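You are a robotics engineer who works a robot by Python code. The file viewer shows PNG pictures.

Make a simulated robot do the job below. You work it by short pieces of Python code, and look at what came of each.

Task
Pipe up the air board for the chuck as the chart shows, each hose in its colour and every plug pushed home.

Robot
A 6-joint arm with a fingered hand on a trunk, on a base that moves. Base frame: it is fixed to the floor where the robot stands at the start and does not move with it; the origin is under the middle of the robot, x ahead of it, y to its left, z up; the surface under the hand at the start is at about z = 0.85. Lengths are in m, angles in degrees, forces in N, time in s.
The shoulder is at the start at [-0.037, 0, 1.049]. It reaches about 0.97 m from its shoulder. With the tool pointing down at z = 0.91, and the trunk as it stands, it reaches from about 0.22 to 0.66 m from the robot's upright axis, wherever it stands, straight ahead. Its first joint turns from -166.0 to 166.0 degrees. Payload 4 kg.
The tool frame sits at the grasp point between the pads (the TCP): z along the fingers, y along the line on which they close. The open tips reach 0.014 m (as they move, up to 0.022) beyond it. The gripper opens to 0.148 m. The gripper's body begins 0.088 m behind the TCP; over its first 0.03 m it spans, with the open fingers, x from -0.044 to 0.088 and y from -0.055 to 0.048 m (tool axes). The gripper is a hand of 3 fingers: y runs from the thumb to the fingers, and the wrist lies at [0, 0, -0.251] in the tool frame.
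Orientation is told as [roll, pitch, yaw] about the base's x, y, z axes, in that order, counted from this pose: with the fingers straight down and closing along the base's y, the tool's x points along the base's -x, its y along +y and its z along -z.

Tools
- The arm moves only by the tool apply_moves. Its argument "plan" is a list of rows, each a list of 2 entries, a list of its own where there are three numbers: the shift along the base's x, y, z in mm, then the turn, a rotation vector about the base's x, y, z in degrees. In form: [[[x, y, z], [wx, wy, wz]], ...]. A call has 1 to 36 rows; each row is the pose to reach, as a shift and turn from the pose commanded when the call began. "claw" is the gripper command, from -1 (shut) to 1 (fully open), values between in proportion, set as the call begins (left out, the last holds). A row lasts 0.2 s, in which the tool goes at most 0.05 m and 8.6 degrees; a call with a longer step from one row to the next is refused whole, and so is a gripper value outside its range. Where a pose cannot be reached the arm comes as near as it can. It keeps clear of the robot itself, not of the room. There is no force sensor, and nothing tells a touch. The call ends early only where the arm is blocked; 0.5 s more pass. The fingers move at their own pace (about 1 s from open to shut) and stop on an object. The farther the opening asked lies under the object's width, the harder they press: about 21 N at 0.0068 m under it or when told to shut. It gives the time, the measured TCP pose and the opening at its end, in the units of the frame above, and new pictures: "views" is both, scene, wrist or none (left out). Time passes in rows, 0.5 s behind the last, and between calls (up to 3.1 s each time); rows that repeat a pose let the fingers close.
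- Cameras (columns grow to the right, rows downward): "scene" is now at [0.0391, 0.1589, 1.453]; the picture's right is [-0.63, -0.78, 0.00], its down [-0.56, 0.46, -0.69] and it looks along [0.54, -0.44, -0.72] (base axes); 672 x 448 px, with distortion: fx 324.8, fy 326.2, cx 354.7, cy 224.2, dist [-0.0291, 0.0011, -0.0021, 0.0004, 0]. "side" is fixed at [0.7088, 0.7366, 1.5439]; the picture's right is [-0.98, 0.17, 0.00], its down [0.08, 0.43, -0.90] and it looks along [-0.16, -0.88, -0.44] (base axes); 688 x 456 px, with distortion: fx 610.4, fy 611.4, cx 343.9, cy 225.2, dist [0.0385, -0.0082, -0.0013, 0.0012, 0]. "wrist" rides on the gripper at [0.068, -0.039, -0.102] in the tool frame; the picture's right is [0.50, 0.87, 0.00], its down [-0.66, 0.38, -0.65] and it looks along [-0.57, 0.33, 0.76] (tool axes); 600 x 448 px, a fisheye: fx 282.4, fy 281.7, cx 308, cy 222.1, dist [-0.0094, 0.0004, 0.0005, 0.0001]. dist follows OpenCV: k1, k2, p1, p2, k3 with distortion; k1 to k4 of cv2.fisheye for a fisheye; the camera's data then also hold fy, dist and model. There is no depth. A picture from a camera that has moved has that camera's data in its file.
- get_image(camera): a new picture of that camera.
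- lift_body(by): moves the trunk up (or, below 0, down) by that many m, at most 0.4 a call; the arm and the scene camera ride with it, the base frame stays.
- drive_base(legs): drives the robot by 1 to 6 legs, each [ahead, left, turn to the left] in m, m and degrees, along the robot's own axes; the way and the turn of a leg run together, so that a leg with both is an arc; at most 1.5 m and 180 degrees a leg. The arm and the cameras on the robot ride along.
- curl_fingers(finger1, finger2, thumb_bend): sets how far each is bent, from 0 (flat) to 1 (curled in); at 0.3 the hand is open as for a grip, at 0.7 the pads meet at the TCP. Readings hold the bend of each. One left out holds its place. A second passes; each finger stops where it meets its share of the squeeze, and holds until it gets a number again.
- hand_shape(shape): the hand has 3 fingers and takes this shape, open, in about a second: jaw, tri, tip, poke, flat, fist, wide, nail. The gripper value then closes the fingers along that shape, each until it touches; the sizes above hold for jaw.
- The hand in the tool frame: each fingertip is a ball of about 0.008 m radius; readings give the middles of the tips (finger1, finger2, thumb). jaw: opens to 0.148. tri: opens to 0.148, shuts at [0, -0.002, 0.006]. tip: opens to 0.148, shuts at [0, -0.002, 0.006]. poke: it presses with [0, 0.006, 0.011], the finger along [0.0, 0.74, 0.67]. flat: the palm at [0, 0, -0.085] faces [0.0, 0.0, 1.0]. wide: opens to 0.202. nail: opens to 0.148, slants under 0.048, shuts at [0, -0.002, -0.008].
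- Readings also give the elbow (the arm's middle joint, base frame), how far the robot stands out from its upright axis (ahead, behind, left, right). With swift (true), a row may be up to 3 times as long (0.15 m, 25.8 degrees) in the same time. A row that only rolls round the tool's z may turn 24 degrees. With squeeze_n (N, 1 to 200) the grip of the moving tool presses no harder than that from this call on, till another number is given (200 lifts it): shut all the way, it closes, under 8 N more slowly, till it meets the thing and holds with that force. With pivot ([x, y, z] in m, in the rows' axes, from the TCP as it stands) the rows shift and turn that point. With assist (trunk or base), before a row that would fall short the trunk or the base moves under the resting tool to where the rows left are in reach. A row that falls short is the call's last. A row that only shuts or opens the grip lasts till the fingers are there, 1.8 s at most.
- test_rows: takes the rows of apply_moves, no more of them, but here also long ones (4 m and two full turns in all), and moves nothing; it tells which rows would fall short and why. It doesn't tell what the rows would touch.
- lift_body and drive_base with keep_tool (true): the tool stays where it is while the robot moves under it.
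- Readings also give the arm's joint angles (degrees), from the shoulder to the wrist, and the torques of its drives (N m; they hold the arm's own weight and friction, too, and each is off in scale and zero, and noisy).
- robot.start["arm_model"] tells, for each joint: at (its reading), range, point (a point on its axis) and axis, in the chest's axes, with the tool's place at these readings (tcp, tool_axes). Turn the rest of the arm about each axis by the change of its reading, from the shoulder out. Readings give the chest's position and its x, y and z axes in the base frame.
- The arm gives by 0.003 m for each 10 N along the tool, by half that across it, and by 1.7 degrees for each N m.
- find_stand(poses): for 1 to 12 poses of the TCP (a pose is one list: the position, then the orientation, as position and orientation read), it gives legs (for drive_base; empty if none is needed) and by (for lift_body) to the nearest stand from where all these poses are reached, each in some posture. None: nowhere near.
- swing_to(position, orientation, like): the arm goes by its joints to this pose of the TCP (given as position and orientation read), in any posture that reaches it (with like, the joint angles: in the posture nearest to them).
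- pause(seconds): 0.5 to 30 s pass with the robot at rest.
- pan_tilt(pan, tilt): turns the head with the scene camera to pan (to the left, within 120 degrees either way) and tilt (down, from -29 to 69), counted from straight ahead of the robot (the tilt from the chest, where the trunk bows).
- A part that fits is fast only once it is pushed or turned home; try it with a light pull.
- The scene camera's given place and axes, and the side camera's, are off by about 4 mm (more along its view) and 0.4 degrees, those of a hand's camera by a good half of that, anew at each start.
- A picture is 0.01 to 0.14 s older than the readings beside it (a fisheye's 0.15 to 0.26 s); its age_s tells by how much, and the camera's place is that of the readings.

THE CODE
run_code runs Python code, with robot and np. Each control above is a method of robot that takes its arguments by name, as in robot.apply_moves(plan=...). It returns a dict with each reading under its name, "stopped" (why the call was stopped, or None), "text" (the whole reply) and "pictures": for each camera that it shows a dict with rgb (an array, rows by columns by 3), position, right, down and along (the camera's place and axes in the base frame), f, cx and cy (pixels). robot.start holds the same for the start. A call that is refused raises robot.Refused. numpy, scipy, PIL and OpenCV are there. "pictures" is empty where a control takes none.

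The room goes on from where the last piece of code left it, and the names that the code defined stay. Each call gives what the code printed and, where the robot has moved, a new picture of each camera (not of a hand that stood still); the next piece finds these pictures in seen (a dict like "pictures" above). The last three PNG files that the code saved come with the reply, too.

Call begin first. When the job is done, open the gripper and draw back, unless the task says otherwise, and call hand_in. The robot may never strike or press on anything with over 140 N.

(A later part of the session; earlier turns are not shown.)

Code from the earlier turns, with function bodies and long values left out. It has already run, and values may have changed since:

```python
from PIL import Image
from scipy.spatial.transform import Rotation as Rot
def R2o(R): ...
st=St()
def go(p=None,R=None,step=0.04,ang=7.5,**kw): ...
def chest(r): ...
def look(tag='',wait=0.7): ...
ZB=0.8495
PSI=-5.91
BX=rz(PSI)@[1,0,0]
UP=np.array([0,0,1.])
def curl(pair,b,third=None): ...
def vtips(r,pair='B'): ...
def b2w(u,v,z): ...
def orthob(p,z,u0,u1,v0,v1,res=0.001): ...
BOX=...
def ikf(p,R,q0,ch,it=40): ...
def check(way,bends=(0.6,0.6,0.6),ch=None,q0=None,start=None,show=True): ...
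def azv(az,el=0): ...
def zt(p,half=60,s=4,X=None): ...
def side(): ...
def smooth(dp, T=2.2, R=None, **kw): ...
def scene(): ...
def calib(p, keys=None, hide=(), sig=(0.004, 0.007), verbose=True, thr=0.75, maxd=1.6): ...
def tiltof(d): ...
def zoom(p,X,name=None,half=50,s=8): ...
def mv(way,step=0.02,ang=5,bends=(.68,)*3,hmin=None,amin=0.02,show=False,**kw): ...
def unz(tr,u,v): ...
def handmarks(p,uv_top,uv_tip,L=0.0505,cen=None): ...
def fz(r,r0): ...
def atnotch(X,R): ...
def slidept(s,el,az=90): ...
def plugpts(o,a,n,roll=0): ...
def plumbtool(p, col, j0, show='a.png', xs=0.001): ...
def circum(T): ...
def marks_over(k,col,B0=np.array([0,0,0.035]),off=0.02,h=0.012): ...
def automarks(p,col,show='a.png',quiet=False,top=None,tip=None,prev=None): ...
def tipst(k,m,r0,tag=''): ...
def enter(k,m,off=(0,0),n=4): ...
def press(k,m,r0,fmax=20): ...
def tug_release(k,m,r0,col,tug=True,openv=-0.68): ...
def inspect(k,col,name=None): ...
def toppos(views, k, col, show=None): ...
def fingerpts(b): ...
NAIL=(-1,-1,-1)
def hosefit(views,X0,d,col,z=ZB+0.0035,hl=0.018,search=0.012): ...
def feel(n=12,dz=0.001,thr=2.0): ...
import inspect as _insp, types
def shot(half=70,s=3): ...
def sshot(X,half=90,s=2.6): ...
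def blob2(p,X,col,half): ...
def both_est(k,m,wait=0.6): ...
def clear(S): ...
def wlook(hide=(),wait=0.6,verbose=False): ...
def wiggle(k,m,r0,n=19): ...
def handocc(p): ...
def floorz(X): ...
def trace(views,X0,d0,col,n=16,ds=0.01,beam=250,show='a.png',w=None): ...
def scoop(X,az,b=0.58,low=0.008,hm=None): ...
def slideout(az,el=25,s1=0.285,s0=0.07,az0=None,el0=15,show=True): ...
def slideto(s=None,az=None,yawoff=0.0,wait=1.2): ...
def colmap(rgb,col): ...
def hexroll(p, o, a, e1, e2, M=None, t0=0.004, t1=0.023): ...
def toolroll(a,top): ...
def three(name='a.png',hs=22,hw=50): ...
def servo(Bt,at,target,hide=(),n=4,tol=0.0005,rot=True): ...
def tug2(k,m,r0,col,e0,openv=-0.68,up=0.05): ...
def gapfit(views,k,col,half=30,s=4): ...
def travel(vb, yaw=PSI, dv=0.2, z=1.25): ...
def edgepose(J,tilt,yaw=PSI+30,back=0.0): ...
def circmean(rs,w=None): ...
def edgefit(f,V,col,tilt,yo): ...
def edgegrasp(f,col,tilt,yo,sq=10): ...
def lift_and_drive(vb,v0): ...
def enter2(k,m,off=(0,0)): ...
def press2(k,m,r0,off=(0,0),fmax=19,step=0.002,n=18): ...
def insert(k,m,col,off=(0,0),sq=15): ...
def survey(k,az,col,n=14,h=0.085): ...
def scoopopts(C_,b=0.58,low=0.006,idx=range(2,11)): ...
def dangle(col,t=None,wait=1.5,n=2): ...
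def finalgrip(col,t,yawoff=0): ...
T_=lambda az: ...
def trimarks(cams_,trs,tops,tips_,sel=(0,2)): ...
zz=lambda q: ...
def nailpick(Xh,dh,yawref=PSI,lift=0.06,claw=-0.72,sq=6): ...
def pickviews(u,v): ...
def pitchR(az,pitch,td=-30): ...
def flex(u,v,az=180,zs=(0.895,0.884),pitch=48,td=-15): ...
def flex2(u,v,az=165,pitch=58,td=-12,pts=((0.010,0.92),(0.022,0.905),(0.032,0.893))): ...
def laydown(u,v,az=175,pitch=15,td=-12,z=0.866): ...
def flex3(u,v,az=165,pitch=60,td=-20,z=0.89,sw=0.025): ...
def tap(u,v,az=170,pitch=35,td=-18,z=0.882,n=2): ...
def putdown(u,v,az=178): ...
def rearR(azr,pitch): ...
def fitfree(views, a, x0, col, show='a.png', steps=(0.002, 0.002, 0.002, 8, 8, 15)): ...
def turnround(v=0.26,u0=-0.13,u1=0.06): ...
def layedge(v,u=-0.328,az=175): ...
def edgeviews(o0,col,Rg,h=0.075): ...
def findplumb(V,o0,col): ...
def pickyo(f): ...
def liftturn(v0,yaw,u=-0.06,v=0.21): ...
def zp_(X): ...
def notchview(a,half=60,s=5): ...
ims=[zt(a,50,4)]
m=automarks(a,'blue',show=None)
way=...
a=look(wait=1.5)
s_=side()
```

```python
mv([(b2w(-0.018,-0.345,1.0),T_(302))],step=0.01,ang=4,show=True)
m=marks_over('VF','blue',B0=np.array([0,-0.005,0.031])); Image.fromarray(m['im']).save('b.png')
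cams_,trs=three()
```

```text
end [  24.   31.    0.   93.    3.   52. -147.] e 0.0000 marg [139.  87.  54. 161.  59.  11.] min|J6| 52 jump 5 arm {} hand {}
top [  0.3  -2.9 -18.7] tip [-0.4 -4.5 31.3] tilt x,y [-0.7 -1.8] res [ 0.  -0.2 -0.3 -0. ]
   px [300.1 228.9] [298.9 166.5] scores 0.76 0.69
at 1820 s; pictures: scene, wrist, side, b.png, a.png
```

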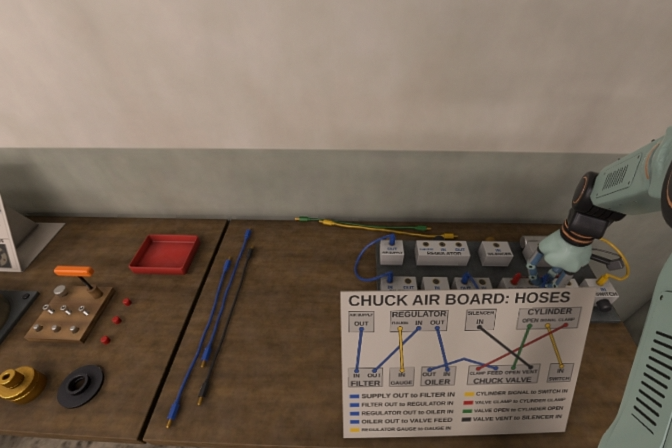

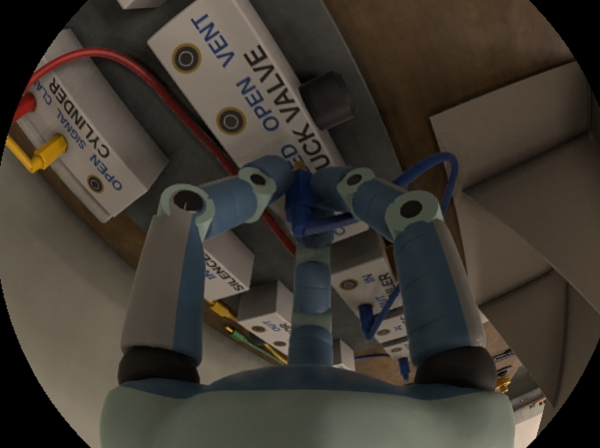

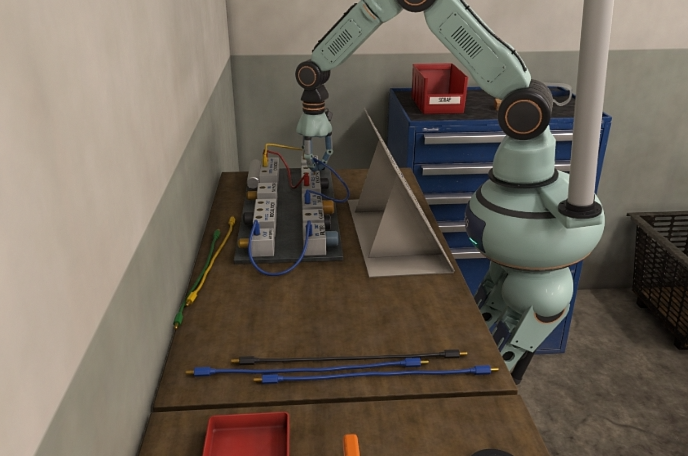

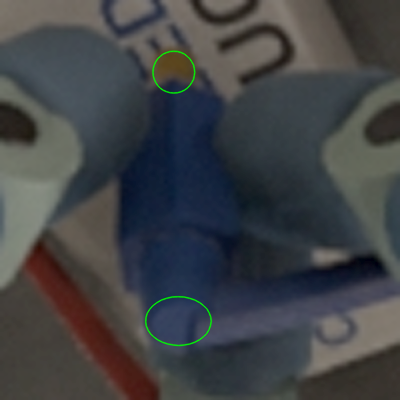

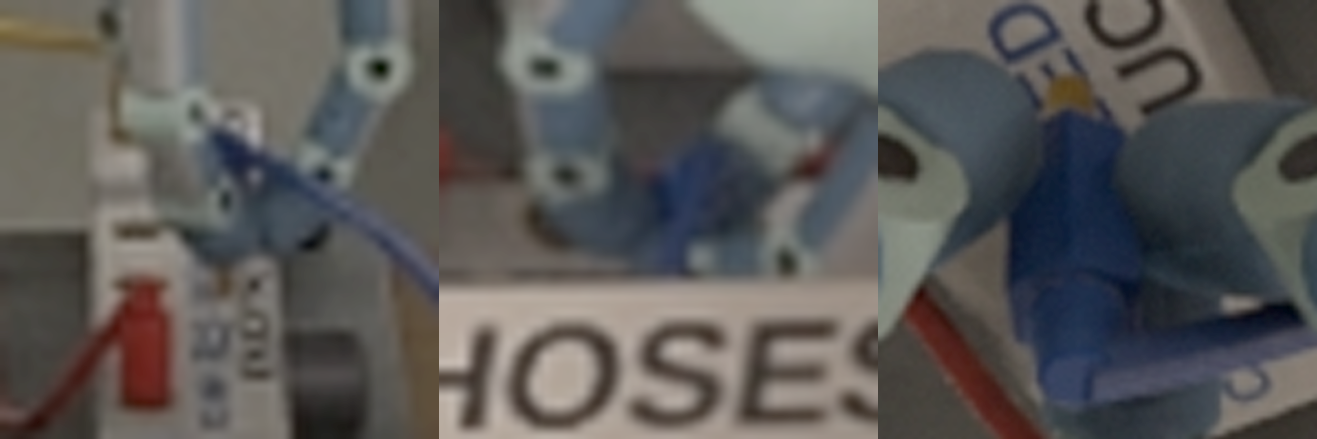

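```python
ok=insert('VF',m,'blue')
```

```text
servo [[-21.8, -5.2, 11.6], [0.8, 0.7, 4.9], [0.6, -0.7, 4.9], [0.5, -0.7, 4.9]] tilt [ 0.4 -0.2]
enter [([-0.1, -0.1, -0.8], 0.1), ([-0.1, 0.3, -1.5], -0.0), ([-0.3, -0.1, -2.9], 1.5), ([-0.3, -0.2, -4.1], 2.3)]
press [(-5.4, 3.9), (-7.4, 2.8), (-8.9, 4.3), (-9.4, 7.7), (-10.6, 9.8), (-11.1, 12.2), (-13.6, 10.5), (-13.6, 14.8), (-14.0, 19.4)] xy [ 0.3 -0.7] open 0.0052
tug [(-13.4, 4.8), (-13.6, 2.1), (-13.1, -1.9), (-12.9, -4.4), (-13.7, 13.2)] HELD
VF done
at 1850 s; pictures: scene, wrist, side, a.png
```

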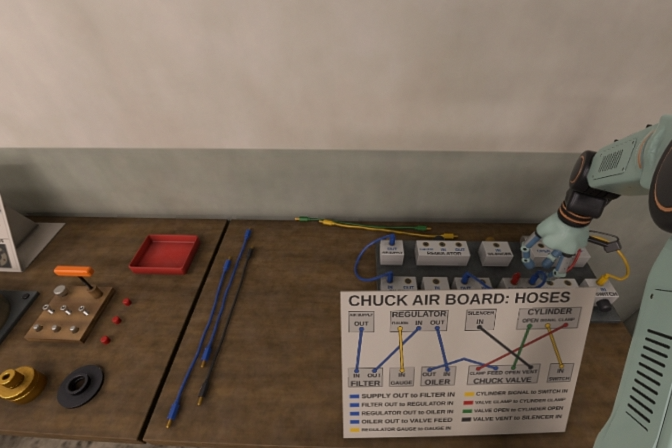

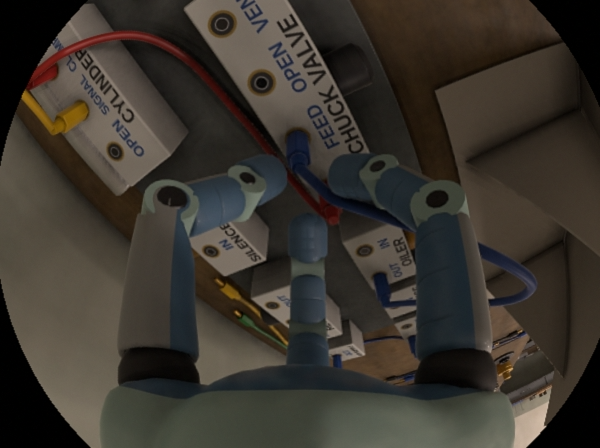

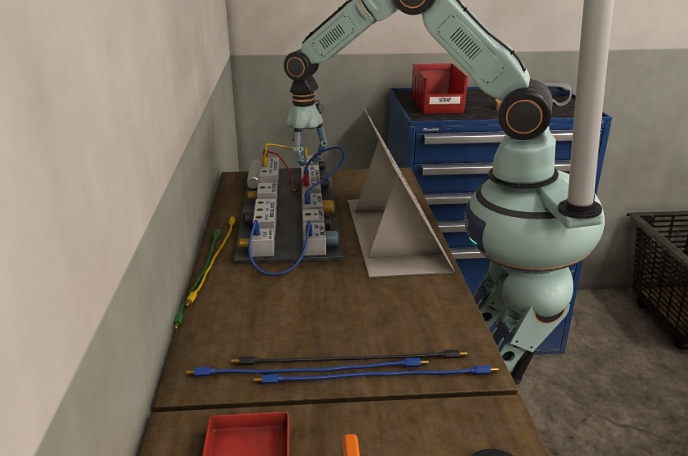

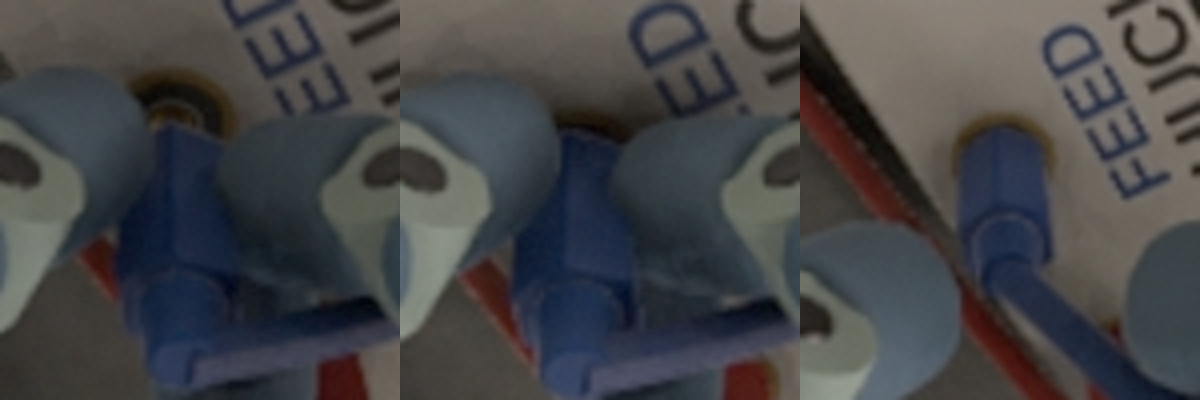

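```python
go(st.p,T_(320),claw=-0.2,quiet=True); robot.pause(seconds=0.5); smooth([0,0,0.07],1.4); v=wlook(wait=1.0)
s_=side(); Image.fromarray(zoom(s_,b2w(0,-0.26,0.95),half=70,s=5)[0]).save('a.png')
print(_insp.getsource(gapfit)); 
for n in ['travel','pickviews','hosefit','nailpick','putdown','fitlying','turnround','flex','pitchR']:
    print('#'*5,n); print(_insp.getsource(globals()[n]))
```

```text
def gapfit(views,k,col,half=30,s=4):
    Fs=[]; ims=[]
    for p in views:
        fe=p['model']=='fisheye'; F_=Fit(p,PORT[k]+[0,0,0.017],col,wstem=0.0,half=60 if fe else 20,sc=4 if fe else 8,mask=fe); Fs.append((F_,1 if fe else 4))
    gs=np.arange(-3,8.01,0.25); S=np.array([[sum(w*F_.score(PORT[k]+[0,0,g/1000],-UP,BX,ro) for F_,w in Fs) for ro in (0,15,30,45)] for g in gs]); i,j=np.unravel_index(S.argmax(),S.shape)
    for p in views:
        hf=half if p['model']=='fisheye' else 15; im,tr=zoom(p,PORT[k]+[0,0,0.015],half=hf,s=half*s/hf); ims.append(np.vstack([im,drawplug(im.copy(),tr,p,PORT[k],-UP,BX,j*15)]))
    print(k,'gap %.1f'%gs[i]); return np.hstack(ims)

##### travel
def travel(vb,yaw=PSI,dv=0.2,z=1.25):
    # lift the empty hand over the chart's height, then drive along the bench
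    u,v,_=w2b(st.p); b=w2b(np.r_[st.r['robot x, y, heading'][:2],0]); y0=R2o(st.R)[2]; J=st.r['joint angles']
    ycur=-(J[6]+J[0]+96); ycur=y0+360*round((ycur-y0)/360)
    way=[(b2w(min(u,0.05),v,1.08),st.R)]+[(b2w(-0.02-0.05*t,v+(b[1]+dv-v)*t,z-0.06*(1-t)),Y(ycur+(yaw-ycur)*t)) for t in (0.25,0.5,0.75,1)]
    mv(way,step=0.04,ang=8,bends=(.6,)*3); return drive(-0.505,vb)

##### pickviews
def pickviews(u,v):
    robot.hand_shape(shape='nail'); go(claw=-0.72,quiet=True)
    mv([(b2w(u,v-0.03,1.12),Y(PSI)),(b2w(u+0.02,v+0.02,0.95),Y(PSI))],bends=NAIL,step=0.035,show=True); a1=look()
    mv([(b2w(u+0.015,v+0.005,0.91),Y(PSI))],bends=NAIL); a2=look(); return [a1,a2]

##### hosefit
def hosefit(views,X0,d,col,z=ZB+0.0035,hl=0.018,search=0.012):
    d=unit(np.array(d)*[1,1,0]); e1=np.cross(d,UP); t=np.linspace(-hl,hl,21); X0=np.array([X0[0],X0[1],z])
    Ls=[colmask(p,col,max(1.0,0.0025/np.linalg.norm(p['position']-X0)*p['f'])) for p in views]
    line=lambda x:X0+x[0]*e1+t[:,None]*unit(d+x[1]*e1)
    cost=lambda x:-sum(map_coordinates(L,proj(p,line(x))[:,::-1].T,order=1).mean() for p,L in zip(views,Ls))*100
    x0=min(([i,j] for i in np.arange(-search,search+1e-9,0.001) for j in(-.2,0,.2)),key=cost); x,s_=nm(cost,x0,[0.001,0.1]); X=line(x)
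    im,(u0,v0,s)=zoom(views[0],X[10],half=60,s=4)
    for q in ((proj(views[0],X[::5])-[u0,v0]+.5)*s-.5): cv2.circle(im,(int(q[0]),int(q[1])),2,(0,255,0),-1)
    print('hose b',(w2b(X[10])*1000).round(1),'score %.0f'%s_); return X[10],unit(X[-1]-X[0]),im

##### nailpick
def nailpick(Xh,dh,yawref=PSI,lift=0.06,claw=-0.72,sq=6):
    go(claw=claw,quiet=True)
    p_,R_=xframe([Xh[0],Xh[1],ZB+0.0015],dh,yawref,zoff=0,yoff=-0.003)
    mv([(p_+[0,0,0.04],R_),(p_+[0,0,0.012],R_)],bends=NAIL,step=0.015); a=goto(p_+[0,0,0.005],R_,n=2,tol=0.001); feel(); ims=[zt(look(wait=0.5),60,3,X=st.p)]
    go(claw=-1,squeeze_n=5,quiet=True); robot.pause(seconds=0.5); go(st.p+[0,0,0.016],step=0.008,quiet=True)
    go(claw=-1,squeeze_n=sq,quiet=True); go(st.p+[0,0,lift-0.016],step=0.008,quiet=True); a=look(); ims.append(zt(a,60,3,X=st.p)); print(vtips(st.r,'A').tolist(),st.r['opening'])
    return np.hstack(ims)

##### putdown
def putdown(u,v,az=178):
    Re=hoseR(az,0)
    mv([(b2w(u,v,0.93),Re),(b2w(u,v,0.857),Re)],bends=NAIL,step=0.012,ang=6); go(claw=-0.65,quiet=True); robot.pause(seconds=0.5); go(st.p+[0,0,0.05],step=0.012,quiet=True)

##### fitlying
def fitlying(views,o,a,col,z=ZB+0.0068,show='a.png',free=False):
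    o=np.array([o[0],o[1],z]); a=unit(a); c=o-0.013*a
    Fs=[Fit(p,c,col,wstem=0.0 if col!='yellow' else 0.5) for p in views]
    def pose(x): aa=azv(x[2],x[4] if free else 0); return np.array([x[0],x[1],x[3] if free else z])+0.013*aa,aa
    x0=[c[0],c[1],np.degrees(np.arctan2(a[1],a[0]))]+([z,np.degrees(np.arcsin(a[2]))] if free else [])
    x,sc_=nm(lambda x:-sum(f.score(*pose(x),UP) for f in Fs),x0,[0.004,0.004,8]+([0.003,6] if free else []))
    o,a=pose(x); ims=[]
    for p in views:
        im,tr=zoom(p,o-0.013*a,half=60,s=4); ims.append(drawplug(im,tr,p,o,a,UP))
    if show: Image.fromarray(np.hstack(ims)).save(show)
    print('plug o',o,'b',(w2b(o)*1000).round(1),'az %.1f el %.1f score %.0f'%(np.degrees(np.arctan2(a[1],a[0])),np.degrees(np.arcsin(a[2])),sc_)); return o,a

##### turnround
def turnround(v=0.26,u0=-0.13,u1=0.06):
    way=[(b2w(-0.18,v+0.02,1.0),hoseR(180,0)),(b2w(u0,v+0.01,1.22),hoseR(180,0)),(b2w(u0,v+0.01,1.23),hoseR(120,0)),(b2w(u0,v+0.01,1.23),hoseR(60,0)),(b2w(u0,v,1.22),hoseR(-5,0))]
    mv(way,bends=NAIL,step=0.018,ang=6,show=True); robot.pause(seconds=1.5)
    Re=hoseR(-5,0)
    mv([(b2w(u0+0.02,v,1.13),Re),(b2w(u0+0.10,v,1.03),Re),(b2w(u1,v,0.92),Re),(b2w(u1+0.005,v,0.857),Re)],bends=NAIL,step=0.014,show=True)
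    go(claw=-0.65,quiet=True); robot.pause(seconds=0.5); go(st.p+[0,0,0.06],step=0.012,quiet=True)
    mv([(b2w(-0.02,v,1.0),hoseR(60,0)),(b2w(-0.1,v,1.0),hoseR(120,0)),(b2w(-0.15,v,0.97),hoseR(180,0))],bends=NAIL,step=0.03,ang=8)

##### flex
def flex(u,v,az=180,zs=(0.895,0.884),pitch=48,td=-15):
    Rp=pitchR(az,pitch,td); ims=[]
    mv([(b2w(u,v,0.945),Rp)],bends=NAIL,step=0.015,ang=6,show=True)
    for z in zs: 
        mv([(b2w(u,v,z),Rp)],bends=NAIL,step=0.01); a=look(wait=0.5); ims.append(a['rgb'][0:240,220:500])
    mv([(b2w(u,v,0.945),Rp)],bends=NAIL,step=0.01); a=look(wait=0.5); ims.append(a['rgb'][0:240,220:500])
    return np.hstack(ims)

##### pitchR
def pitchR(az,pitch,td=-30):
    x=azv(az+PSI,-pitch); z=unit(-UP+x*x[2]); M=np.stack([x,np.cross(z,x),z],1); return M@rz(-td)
at 1854 s; pictures: scene, wrist, side, a.png
```

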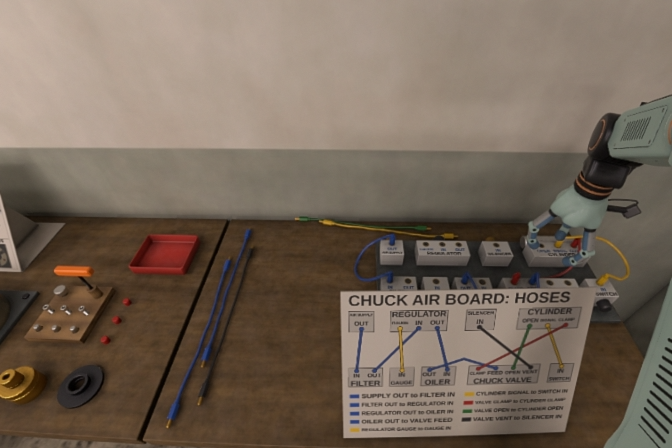

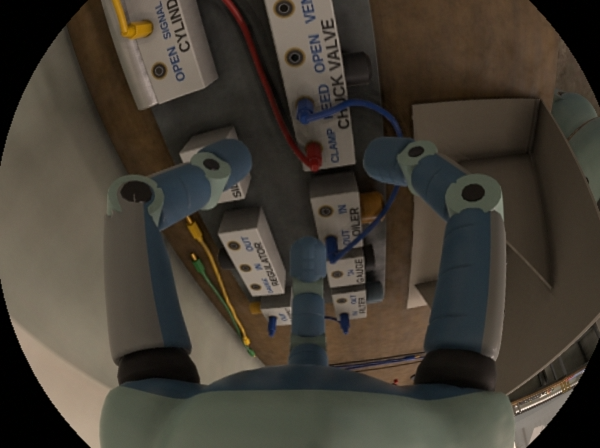

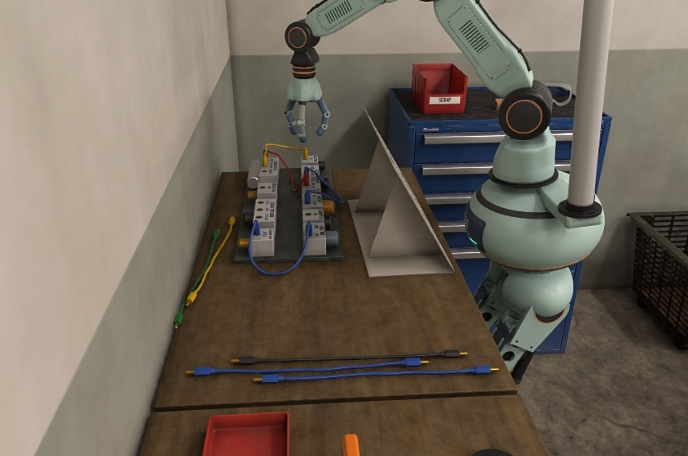

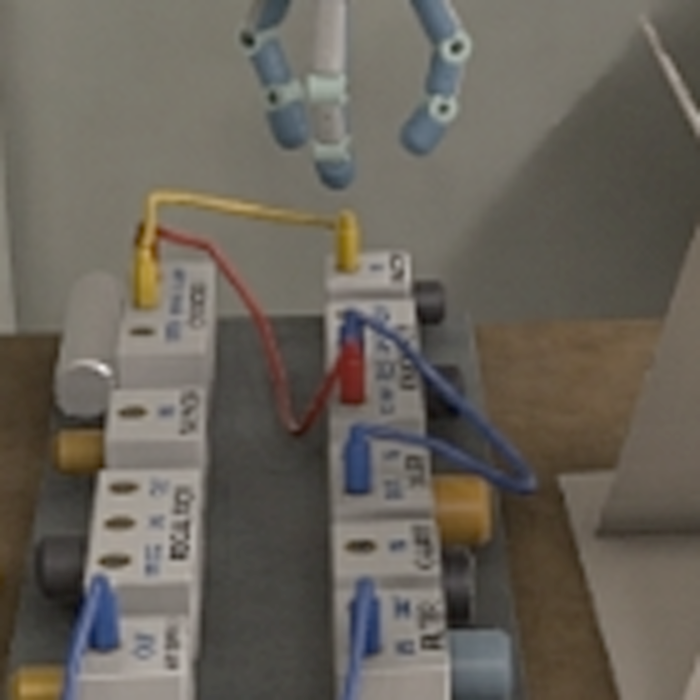

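```python
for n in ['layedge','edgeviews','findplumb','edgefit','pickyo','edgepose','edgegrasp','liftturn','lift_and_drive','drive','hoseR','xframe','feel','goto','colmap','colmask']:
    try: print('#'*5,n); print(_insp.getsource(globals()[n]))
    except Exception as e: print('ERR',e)
print(BOX)
s_=side(); c_=calib(scene(),sig=(0.005,0.01),thr=0.6,verbose=False)
Image.fromarray(np.vstack([orthob(s_,ZB+0.004,-0.05,0.30,-0.35,0.5),orthob(c_,ZB+0.004,-0.05,0.30,-0.35,0.5)])).save('a.png')
```

```text
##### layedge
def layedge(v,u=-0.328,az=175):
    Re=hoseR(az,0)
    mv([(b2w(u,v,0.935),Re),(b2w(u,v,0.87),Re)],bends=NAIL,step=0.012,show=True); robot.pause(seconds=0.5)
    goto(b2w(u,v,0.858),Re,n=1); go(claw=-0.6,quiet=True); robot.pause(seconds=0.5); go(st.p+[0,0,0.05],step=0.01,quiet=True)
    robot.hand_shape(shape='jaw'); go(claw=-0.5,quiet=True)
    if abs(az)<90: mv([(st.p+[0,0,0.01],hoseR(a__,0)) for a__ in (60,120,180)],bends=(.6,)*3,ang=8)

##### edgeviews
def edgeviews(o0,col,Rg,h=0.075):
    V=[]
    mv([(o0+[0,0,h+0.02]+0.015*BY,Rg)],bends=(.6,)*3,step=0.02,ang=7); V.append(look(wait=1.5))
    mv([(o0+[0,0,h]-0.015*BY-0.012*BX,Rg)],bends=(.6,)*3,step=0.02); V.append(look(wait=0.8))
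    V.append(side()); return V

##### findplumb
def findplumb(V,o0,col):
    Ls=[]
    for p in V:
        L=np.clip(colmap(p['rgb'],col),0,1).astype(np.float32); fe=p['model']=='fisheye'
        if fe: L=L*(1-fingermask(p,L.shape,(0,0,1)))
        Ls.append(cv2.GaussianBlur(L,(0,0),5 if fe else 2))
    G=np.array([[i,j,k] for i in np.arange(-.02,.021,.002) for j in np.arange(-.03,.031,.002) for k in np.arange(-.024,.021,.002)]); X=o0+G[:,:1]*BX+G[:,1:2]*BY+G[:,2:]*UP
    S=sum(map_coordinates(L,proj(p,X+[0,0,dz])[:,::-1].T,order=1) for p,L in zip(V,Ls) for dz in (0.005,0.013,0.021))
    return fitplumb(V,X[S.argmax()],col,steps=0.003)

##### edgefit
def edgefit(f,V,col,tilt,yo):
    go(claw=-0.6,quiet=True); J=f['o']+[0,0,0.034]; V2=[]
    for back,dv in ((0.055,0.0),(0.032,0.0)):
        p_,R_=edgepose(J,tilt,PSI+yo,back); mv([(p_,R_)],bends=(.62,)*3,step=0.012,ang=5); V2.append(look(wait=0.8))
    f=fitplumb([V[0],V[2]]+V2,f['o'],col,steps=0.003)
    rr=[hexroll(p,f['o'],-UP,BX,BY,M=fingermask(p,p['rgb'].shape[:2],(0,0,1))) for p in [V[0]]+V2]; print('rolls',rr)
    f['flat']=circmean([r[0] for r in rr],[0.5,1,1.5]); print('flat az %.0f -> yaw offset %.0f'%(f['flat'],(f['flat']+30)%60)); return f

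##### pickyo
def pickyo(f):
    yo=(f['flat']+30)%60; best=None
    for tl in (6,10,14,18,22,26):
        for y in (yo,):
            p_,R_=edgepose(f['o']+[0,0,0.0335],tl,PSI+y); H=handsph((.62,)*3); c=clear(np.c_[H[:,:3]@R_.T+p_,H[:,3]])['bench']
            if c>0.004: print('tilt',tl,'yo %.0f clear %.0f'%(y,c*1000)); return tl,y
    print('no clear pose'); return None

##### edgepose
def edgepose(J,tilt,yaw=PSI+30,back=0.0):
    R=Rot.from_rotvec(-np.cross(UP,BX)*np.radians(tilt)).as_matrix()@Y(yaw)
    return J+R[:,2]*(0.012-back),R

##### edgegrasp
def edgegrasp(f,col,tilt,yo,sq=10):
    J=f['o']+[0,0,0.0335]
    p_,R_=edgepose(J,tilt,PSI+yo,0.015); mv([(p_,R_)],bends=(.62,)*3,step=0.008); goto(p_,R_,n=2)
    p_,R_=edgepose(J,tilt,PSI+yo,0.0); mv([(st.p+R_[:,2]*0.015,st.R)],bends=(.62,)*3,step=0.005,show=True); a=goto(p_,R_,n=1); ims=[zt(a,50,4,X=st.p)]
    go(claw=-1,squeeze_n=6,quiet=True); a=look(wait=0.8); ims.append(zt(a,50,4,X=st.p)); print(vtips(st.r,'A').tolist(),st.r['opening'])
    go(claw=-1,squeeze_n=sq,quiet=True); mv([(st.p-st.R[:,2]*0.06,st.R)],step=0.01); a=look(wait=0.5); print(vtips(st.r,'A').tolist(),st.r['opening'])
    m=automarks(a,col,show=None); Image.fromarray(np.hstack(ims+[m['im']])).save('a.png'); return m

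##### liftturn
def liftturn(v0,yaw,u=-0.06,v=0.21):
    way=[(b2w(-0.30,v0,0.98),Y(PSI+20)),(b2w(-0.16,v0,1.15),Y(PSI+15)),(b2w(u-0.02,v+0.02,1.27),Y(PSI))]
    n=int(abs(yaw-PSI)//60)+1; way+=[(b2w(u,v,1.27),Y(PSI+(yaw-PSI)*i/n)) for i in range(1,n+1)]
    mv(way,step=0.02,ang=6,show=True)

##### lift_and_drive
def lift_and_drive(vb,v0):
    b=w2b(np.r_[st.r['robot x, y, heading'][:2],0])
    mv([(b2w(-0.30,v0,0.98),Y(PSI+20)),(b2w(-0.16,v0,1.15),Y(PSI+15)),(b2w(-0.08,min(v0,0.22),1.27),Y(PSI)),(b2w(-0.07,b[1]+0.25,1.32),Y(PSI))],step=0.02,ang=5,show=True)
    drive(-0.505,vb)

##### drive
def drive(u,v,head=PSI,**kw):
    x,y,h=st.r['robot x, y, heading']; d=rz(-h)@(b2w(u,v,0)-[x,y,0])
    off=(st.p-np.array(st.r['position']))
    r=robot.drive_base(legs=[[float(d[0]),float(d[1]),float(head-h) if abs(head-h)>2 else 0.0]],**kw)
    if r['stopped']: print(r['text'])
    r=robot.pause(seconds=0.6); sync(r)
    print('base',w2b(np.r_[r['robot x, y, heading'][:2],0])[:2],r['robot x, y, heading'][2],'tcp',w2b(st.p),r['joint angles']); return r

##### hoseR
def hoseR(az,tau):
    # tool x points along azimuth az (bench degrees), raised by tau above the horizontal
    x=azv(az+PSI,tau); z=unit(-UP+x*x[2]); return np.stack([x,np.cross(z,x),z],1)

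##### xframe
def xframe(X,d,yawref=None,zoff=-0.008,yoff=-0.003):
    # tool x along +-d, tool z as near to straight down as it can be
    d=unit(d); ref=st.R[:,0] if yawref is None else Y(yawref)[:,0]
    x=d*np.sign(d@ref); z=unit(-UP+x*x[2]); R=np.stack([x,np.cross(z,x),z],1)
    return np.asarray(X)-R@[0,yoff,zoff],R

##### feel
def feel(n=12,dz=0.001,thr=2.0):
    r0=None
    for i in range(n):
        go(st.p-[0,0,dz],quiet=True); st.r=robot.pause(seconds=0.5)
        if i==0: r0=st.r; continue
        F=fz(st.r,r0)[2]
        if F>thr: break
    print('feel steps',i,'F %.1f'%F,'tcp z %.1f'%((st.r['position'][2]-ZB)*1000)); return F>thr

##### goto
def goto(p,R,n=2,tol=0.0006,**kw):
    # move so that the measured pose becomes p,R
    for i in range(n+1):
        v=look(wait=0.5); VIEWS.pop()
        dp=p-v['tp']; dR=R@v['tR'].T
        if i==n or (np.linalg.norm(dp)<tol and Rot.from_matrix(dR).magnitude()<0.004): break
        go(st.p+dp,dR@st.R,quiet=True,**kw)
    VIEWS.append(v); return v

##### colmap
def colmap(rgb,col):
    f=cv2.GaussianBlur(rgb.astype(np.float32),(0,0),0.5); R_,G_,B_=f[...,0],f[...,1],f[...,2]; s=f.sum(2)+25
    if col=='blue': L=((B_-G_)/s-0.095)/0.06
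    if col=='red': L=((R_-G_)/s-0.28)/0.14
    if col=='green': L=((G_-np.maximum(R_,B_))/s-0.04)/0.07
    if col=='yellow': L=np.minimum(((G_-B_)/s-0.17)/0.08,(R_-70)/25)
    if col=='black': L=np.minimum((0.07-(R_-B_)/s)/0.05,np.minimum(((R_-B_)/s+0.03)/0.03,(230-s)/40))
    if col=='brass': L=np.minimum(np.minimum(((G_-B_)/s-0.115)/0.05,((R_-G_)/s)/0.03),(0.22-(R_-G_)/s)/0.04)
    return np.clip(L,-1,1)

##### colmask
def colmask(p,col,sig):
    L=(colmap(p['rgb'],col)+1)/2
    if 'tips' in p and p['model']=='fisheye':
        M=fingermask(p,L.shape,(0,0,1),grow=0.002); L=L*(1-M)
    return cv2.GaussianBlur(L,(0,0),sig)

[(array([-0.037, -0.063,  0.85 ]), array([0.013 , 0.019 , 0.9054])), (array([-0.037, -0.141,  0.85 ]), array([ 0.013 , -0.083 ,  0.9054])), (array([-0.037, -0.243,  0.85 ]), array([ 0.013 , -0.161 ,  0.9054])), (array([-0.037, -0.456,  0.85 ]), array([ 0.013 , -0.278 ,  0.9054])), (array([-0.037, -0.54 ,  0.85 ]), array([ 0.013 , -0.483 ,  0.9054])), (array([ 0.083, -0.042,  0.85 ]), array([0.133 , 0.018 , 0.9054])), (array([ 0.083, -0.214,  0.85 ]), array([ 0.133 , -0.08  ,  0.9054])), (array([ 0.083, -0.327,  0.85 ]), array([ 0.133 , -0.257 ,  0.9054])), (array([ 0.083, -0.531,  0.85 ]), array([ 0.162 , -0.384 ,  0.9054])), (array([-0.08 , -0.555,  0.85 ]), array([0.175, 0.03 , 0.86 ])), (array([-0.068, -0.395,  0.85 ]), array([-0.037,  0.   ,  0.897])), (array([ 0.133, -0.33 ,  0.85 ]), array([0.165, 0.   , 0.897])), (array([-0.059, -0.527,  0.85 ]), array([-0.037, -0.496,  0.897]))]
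at 1854 s; pictures: a.png
```

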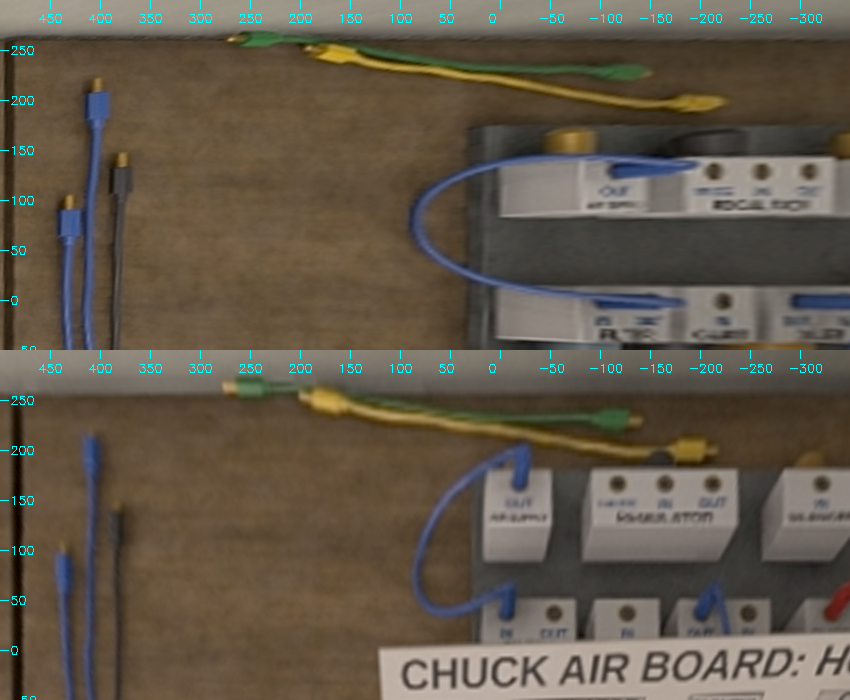

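```python
print(st.r['text'] if 'text' in st.r else st.r.keys())
def tiltR(az,tl,thumb_wall=True):
    # hose along bench azimuth az (about 90); tool leans outward by tl about the hose
    d=azv(az+PSI); n=np.cross(d,UP); n*=np.sign(n@BX); z=-UP*np.cos(np.radians(tl))+n*np.sin(np.radians(tl)); y=n*np.cos(np.radians(tl))+UP*np.sin(np.radians(tl))
    if thumb_wall: y=-y
    return np.stack([np.cross(y,z),y,z],1)
q_=np.array([0,30,0,80,0,60,-96.])
for nm_,X in (('yellow',b2w(0.199,-0.125,0.853)),('green',b2w(0.229,-0.055,0.853))):
    for tw in (True,False):
        for tl in (10,14,18,22,26):
            R_=tiltR(90,tl,tw); q0=q_.copy(); q0[6]=-(R2o(R_)[2]%360-360*(R2o(R_)[2]%360>76))-96
            q,e,_=ikf(X+[0,0,0.06]-0.03*BX,R_,q0,chest(st.r)); print(nm_,tw,tl,end=' ')
            check([(X+[0,0,0.03],R_),(X,R_)],bends=NAIL,q0=q,start=(X+[0,0,0.06]-0.03*BX,R_))
```

```text
clock: 1854.1
position: [0.5303, -0.8498, 1.0454]
orientation: [-0.2, 0.2, 43.7]
opening: 0.0594
shape: jaw
bend: [0.54, 0.54, 0.54]
fingertips: [[0.0325, 0.0189, 0.0068], [-0.0321, 0.019, 0.0059], [0.0, -0.0384, 0.0056]]
joint angles: [23.4, 29.1, 0.0, 86.7, 2.5, 59.1, -163.1]
joint torques: [0.72, -19.3, 0.12, -5.91, -0.09, 0.02, -0.27]
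elbow: [0.2562, -0.697, 1.439]
trunk travel left (down, up): [-0.3, 0.017]
robot x, y, heading: [0.049, -0.5949, -4.4]
stands out: [0.562, 0.26, 0.334, 0.324]
chest position: [0.0059, -0.5898, 1.1561]
chest axes: [[0.9918, -0.0804, -0.0991], [0.0808, 0.9967, 0.0], [0.0988, -0.008, 0.9951]]
head pan, tilt: [0.1, 45.1]
yellow True 10 end [  0.  63.   0.  53.  -0.  48. 181.] e 0.0000 marg [164.  55.  51. 164.  65.  -9.] min|J6| 48 jump 6 arm {'chart': 49, 'wall': 47} hand {'wall': 2, 'blocks': -14, 'bench': 2}
yellow True 14 end [  0.  60.   0.  60.  -0.  40. 181.] e 0.0000 marg [164.  58.  58. 164.  73.  -9.] min|J6| 40 jump 6 arm {'chart': 67, 'wall': 64} hand {'wall': 6, 'blocks': -16, 'bench': 1}
yellow True 18 end [  0.  58.   0.  66.  -1.  32. 181.] e 0.0000 marg [164.  60.  64. 163.  81.  -9.] min|J6| 32 jump 5 arm {} hand {'wall': 10, 'blocks': -18, 'bench': 0}
yellow True 22 end [  0.  56.   0.  72.  -1.  25. 182.] e 0.0000 marg [164.  62.  70. 163.  88. -10.] min|J6| 25 jump 5 arm {} hand {'wall': 15, 'blocks': -20, 'bench': -1}
yellow True 26 end [  0.  55.   0.  76.  -2.  17. 182.] e 0.0000 marg [164.  63.  65. 162.  95. -10.] min|J6| 17 jump 5 arm {} hand {'wall': 19, 'blocks': -22, 'bench': -2}
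yellow False 10 end [ 0. 63.  0. 53. -0. 48.  1.] e 0.0000 marg [164.  55.  51. 164.  65. 171.] min|J6| 48 jump 6 arm {'chart': 49, 'wall': 47} hand {'wall': 32, 'blocks': -22, 'bench': 0, 'plugs': 21}
yellow False 14 end [ 0. 60.  0. 60. -0. 40.  1.] e 0.0000 marg [164.  58.  58. 164.  73. 171.] min|J6| 40 jump 6 arm {'chart': 67, 'wall': 64} hand {'wall': 36, 'blocks': -21, 'bench': -2, 'plugs': 17}
yellow False 18 end [ 0. 58.  0. 66. -1. 32.  1.] e 0.0000 marg [164.  60.  64. 163.  81. 171.] min|J6| 32 jump 5 arm {} hand {'wall': 39, 'blocks': -21, 'bench': -4, 'plugs': 14}
yellow False 22 end [ 0. 56.  0. 72. -1. 25.  2.] e 0.0000 marg [164.  62.  70. 163.  88. 170.] min|J6| 25 jump 5 arm {} hand {'blocks': -21, 'bench': -8, 'plugs': 13}
yellow False 26 end [ 0. 55.  0. 76. -2. 17.  2.] e 0.0000 marg [164.  63.  65. 162.  95. 170.] min|J6| 17 jump 5 arm {} hand {'blocks': -20, 'bench': -11, 'plugs': 14}
green True 10 end [ -5.  73.   0.  33.  -2.  59. 187.] e 0.0000 marg [159.  45.  31. 162.  55. -16.] min|J6| 56 jump 10 arm {'chart': -11, 'wall': 17} hand {'wall': -28, 'blocks': 16, 'bench': 2, 'plugs': 40}
green True 14 end [ -5.  68.   0.  44.  -3.  48. 188.] e 0.0000 marg [158.  50.  42. 161.  65. -17.] min|J6| 48 jump 8 arm {'chart': 21, 'wall': 34} hand {'wall': -24, 'blocks': 14, 'bench': 1, 'plugs': 38}
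green True 18 end [ -6.  64.   0.  53.  -4.  40. 190.] e 0.0000 marg [158.  54.  51. 160.  73. -18.] min|J6| 40 jump 6 arm {'chart': 43, 'wall': 50, 'plugs': 78} hand {'wall': -20, 'blocks': 11, 'bench': 0, 'plugs': 34}
green True 22 end [ -6.  62.   0.  59.  -6.  32. 191.] e 0.0000 marg [158.  56.  57. 158.  81. -20.] min|J6| 32 jump 6 arm {'chart': 58, 'wall': 67, 'plugs': 69} hand {'wall': -15, 'blocks': 8, 'bench': -1, 'plugs': 31}
green True 26 end [ -6.  60.   0.  65.  -9.  24. 195.] e 0.0000 marg [158.  58.  63. 155.  89. -23.] min|J6| 24 jump 5 arm {'chart': 70, 'plugs': 61} hand {'wall': -11, 'blocks': 5, 'bench': -2, 'plugs': 26}
green False 10 end [-5. 73.  0. 33. -2. 59.  7.] e 0.0000 marg [159.  45.  31. 162.  55. 164.] min|J6| 56 jump 10 arm {'chart': -11, 'wall': 17} hand {'wall': 2, 'blocks': -14, 'bench': 0, 'plugs': 30}
green False 14 end [-5. 68.  0. 44. -3. 48.  8.] e 0.0000 marg [158.  50.  42. 161.  65. 163.] min|J6| 48 jump 8 arm {'chart': 21, 'wall': 34} hand {'wall': 6, 'blocks': -16, 'bench': -2, 'plugs': 23}
green False 18 end [-6. 64.  0. 53. -4. 40. 10.] e 0.0000 marg [158.  54.  51. 160.  73. 162.] min|J6| 40 jump 6 arm {'chart': 43, 'wall': 51, 'plugs': 78} hand {'wall': 9, 'blocks': -17, 'bench': -4, 'plugs': 17}
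green False 22 end [-6. 62.  0. 59. -6. 32. 11.] e 0.0000 marg [158.  56.  57. 158.  81. 160.] min|J6| 32 jump 6 arm {'chart': 59, 'wall': 67, 'plugs': 69} hand {'wall': 12, 'blocks': -19, 'bench': -8, 'plugs': 11}
green False 26 end [-6. 60.  0. 65. -9. 24. 15.] e 0.0000 marg [158.  58.  63. 155.  89. 157.] min|J6| 24 jump 5 arm {'chart': 71, 'plugs': 61} hand {'wall': 13, 'blocks': -20, 'bench': -11, 'plugs': 7}
at 1854 s; pictures: none, as the robot has not moved
```

```python
travel(0.10,yaw=-66,dv=0.15)
for kw in (dict(finger2=0.3,finger1=0.3,thumb_bend=1.0),dict(finger1=1.0),):
    st.r=robot.curl_fingers(**kw); st.r=robot.pause(seconds=0.7); print(st.r['bend'],st.r['fingertips'])
```

```text
base [-0.5014  0.1084] -4.4 tcp [-0.07    0.2544  1.2502] [-18.5, 8.4, 0.0, 83.5, -1.8, 82.7, -9.8]
[0.36, 0.35, 0.95] [[0.0602, 0.0352, 0.0063], [-0.063, 0.0364, 0.0075], [-0.0004, 0.0214, -0.0253]]
[0.7, 0.29, 1.0] [[0.01, 0.0058, -0.0004], [-0.071, 0.0403, 0.0057], [0.0, 0.0262, -0.044]]
at 1865 s; pictures: scene, wrist, side
```

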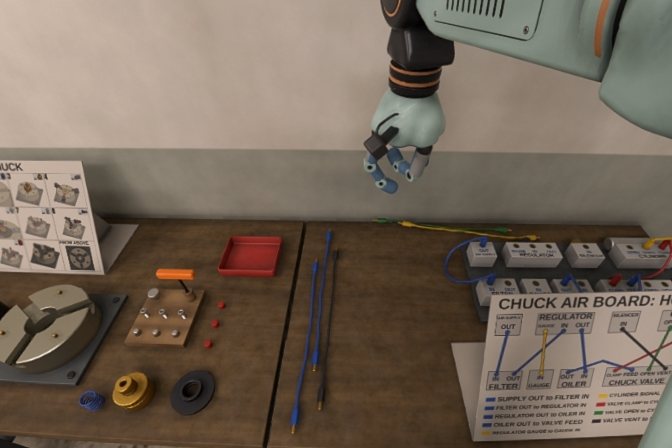

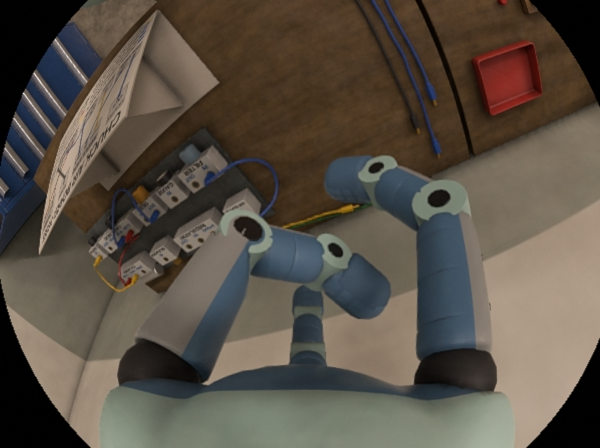

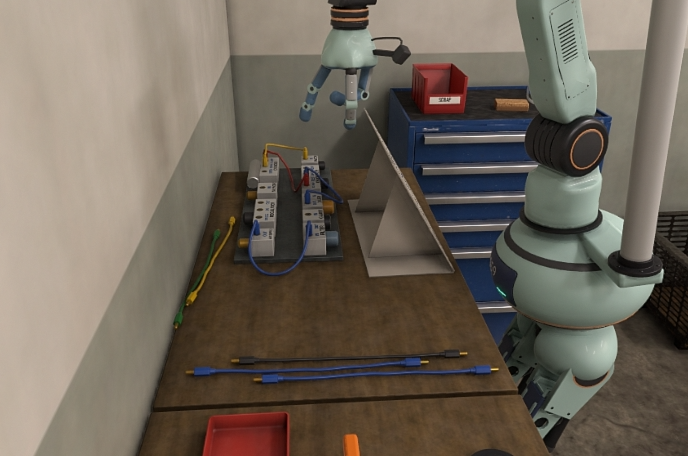

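```python
st.r=robot.curl_fingers(finger1=0.84); st.r=robot.pause(seconds=1.0); print(st.r['bend'],st.r['fingertips'])
print([np.round(fingerpts(b),3).tolist() for b in (0.3,0.7,0.84,1.0)])
HB=tuple(st.r['bend'])
def hookpose(X,az,tl,tipt=np.array([-0.071,0.0405,0.006])):
    n=azv(az+PSI); R_=Rot.from_rotvec(np.cross(-UP,n)*np.radians(tl)).as_matrix()@T_(az-120)
    return np.asarray(X)-R_@tipt,R_
mv([(b2w(0.05,0.16,1.1),T_(210)),hookpose(b2w(0.21,0.08,0.96),-30,5)],bends=HB,step=0.03,show=True); a1=look(wait=0.7)
mv([hookpose(b2w(0.235,0.06,0.905),-30,5)],bends=HB,step=0.015,show=True); a2=look(wait=0.7)
Image.fromarray(np.vstack([orthob(p,ZB+0.003,0.1,0.30,-0.1,0.3,res=0.0005) for p in (a1,a2)])).save('a.png')
```

```text
[0.84, 0.29, 1.0] [[-0.0113, -0.006, -0.0154], [-0.071, 0.0403, 0.0057], [-0.0001, 0.028, -0.0377]]
[[[0.036, -0.085], [0.066, -0.044], [0.079, -0.012], [0.082, 0.006]], [[0.036, -0.085], [0.043, -0.035], [0.018, -0.009], [0.008, 0.006]], [[0.036, -0.085], [0.033, -0.035], [0.003, -0.023], [-0.014, -0.016]], [[0.036, -0.085], [0.025, -0.037], [-0.009, -0.036], [-0.028, -0.039]]]
end [ -1.  47.   0.  67.  -3.  56. -26.] e 0.0000 marg [148.  71.  63. 161.  35. 146.] min|J6| 56 jump 4 arm {} hand {}
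end [  1.  56.   0.  59.  -3.  55. -28.] e 0.0000 marg [163.  62.  57. 161.  59. 144.] min|J6| 55 jump 3 arm {'wall': 57} hand {'wall': 21}
at 1873 s; pictures: scene, wrist, side, a.png
```

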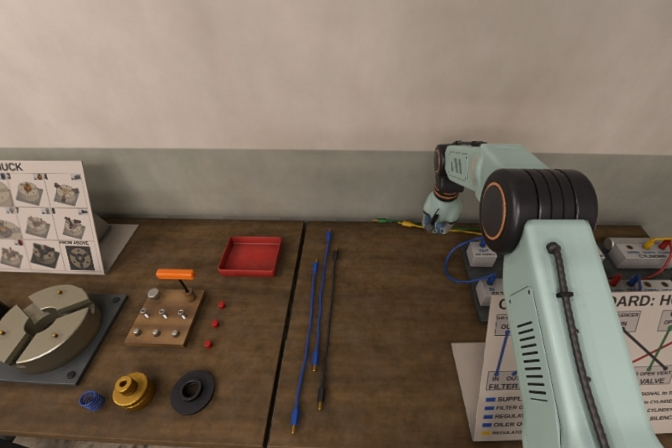

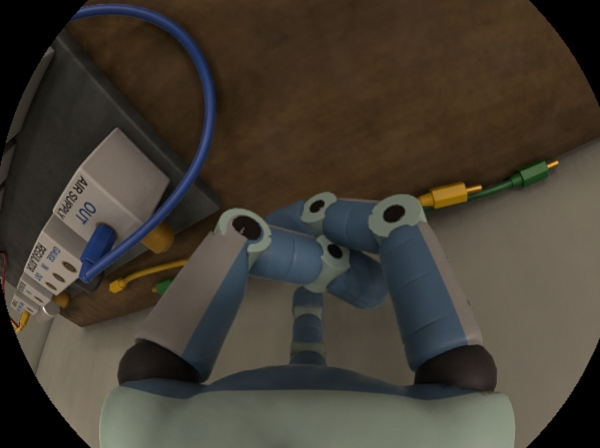

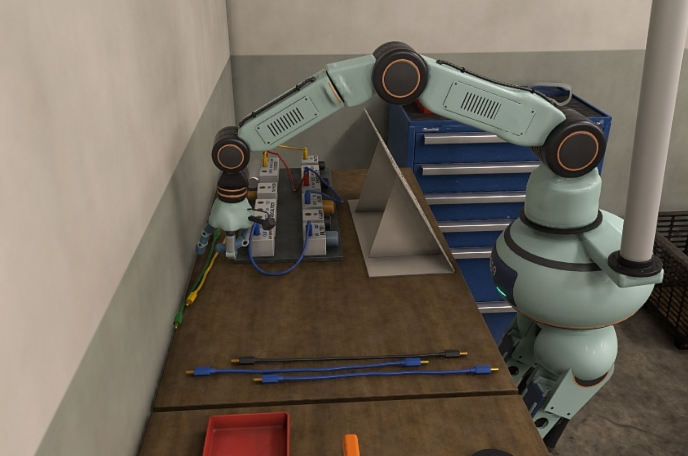

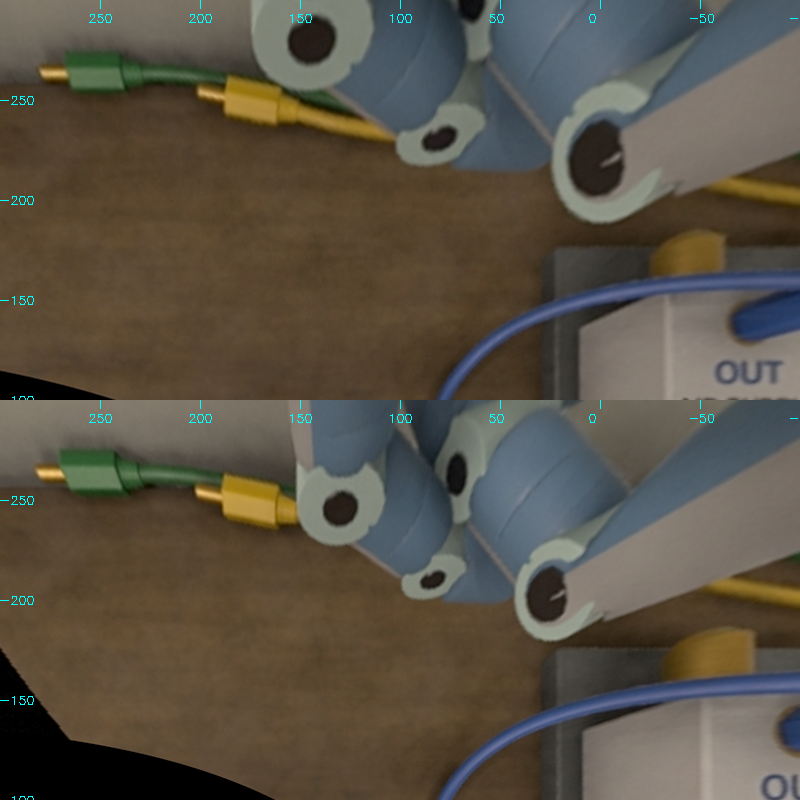

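```python
st.r=robot.curl_fingers(finger1=0.0); robot.pause(seconds=1.0); st.r=robot.curl_fingers(thumb_bend=0.8); st.r=robot.pause(seconds=1.0); print(st.r['bend'],st.r['fingertips']); HB=tuple(st.r['bend'])
mv([hookpose(b2w(0.238,0.05,0.90),-30,3)],bends=HB,step=0.015,show=True); a2=look(wait=0.7)
Image.fromarray(orthob(a2,ZB+0.003,0.1,0.30,-0.1,0.3,res=0.0005)).save('a.png')
check([hookpose(b2w(0.250,0.045,0.88),-30,3),hookpose(b2w(0.250,0.045,ZB+0.008),-30,3),hookpose(b2w(0.20,0.085,ZB+0.008),-30,3),hookpose(b2w(0.08,0.17,ZB+0.008),-30,3)],bends=HB)
```

```text
[0.02, 0.29, 0.8] [[0.0967, 0.0555, -0.0139], [-0.071, 0.0403, 0.0057], [-0.0004, 0.0088, -0.0069]]
end [  2.  58.   0.  54.  -1.  59. -30.] e 0.0000 marg [162.  60.  52. 163.  56. 142.] min|J6| 59 jump 0 arm {'chart': 79, 'wall': 46} hand {'wall': 18, 'bench': 36}
end [-11.  42.   0.  98.  -6.  32. -13.] e 0.0000 marg [153.  53.  46. 158.  55. 142.] min|J6| 32 jump 8 arm {'chart': 38, 'wall': 34} hand {'wall': 6, 'bench': -6}
at 1879 s; pictures: scene, wrist, side, a.png
```

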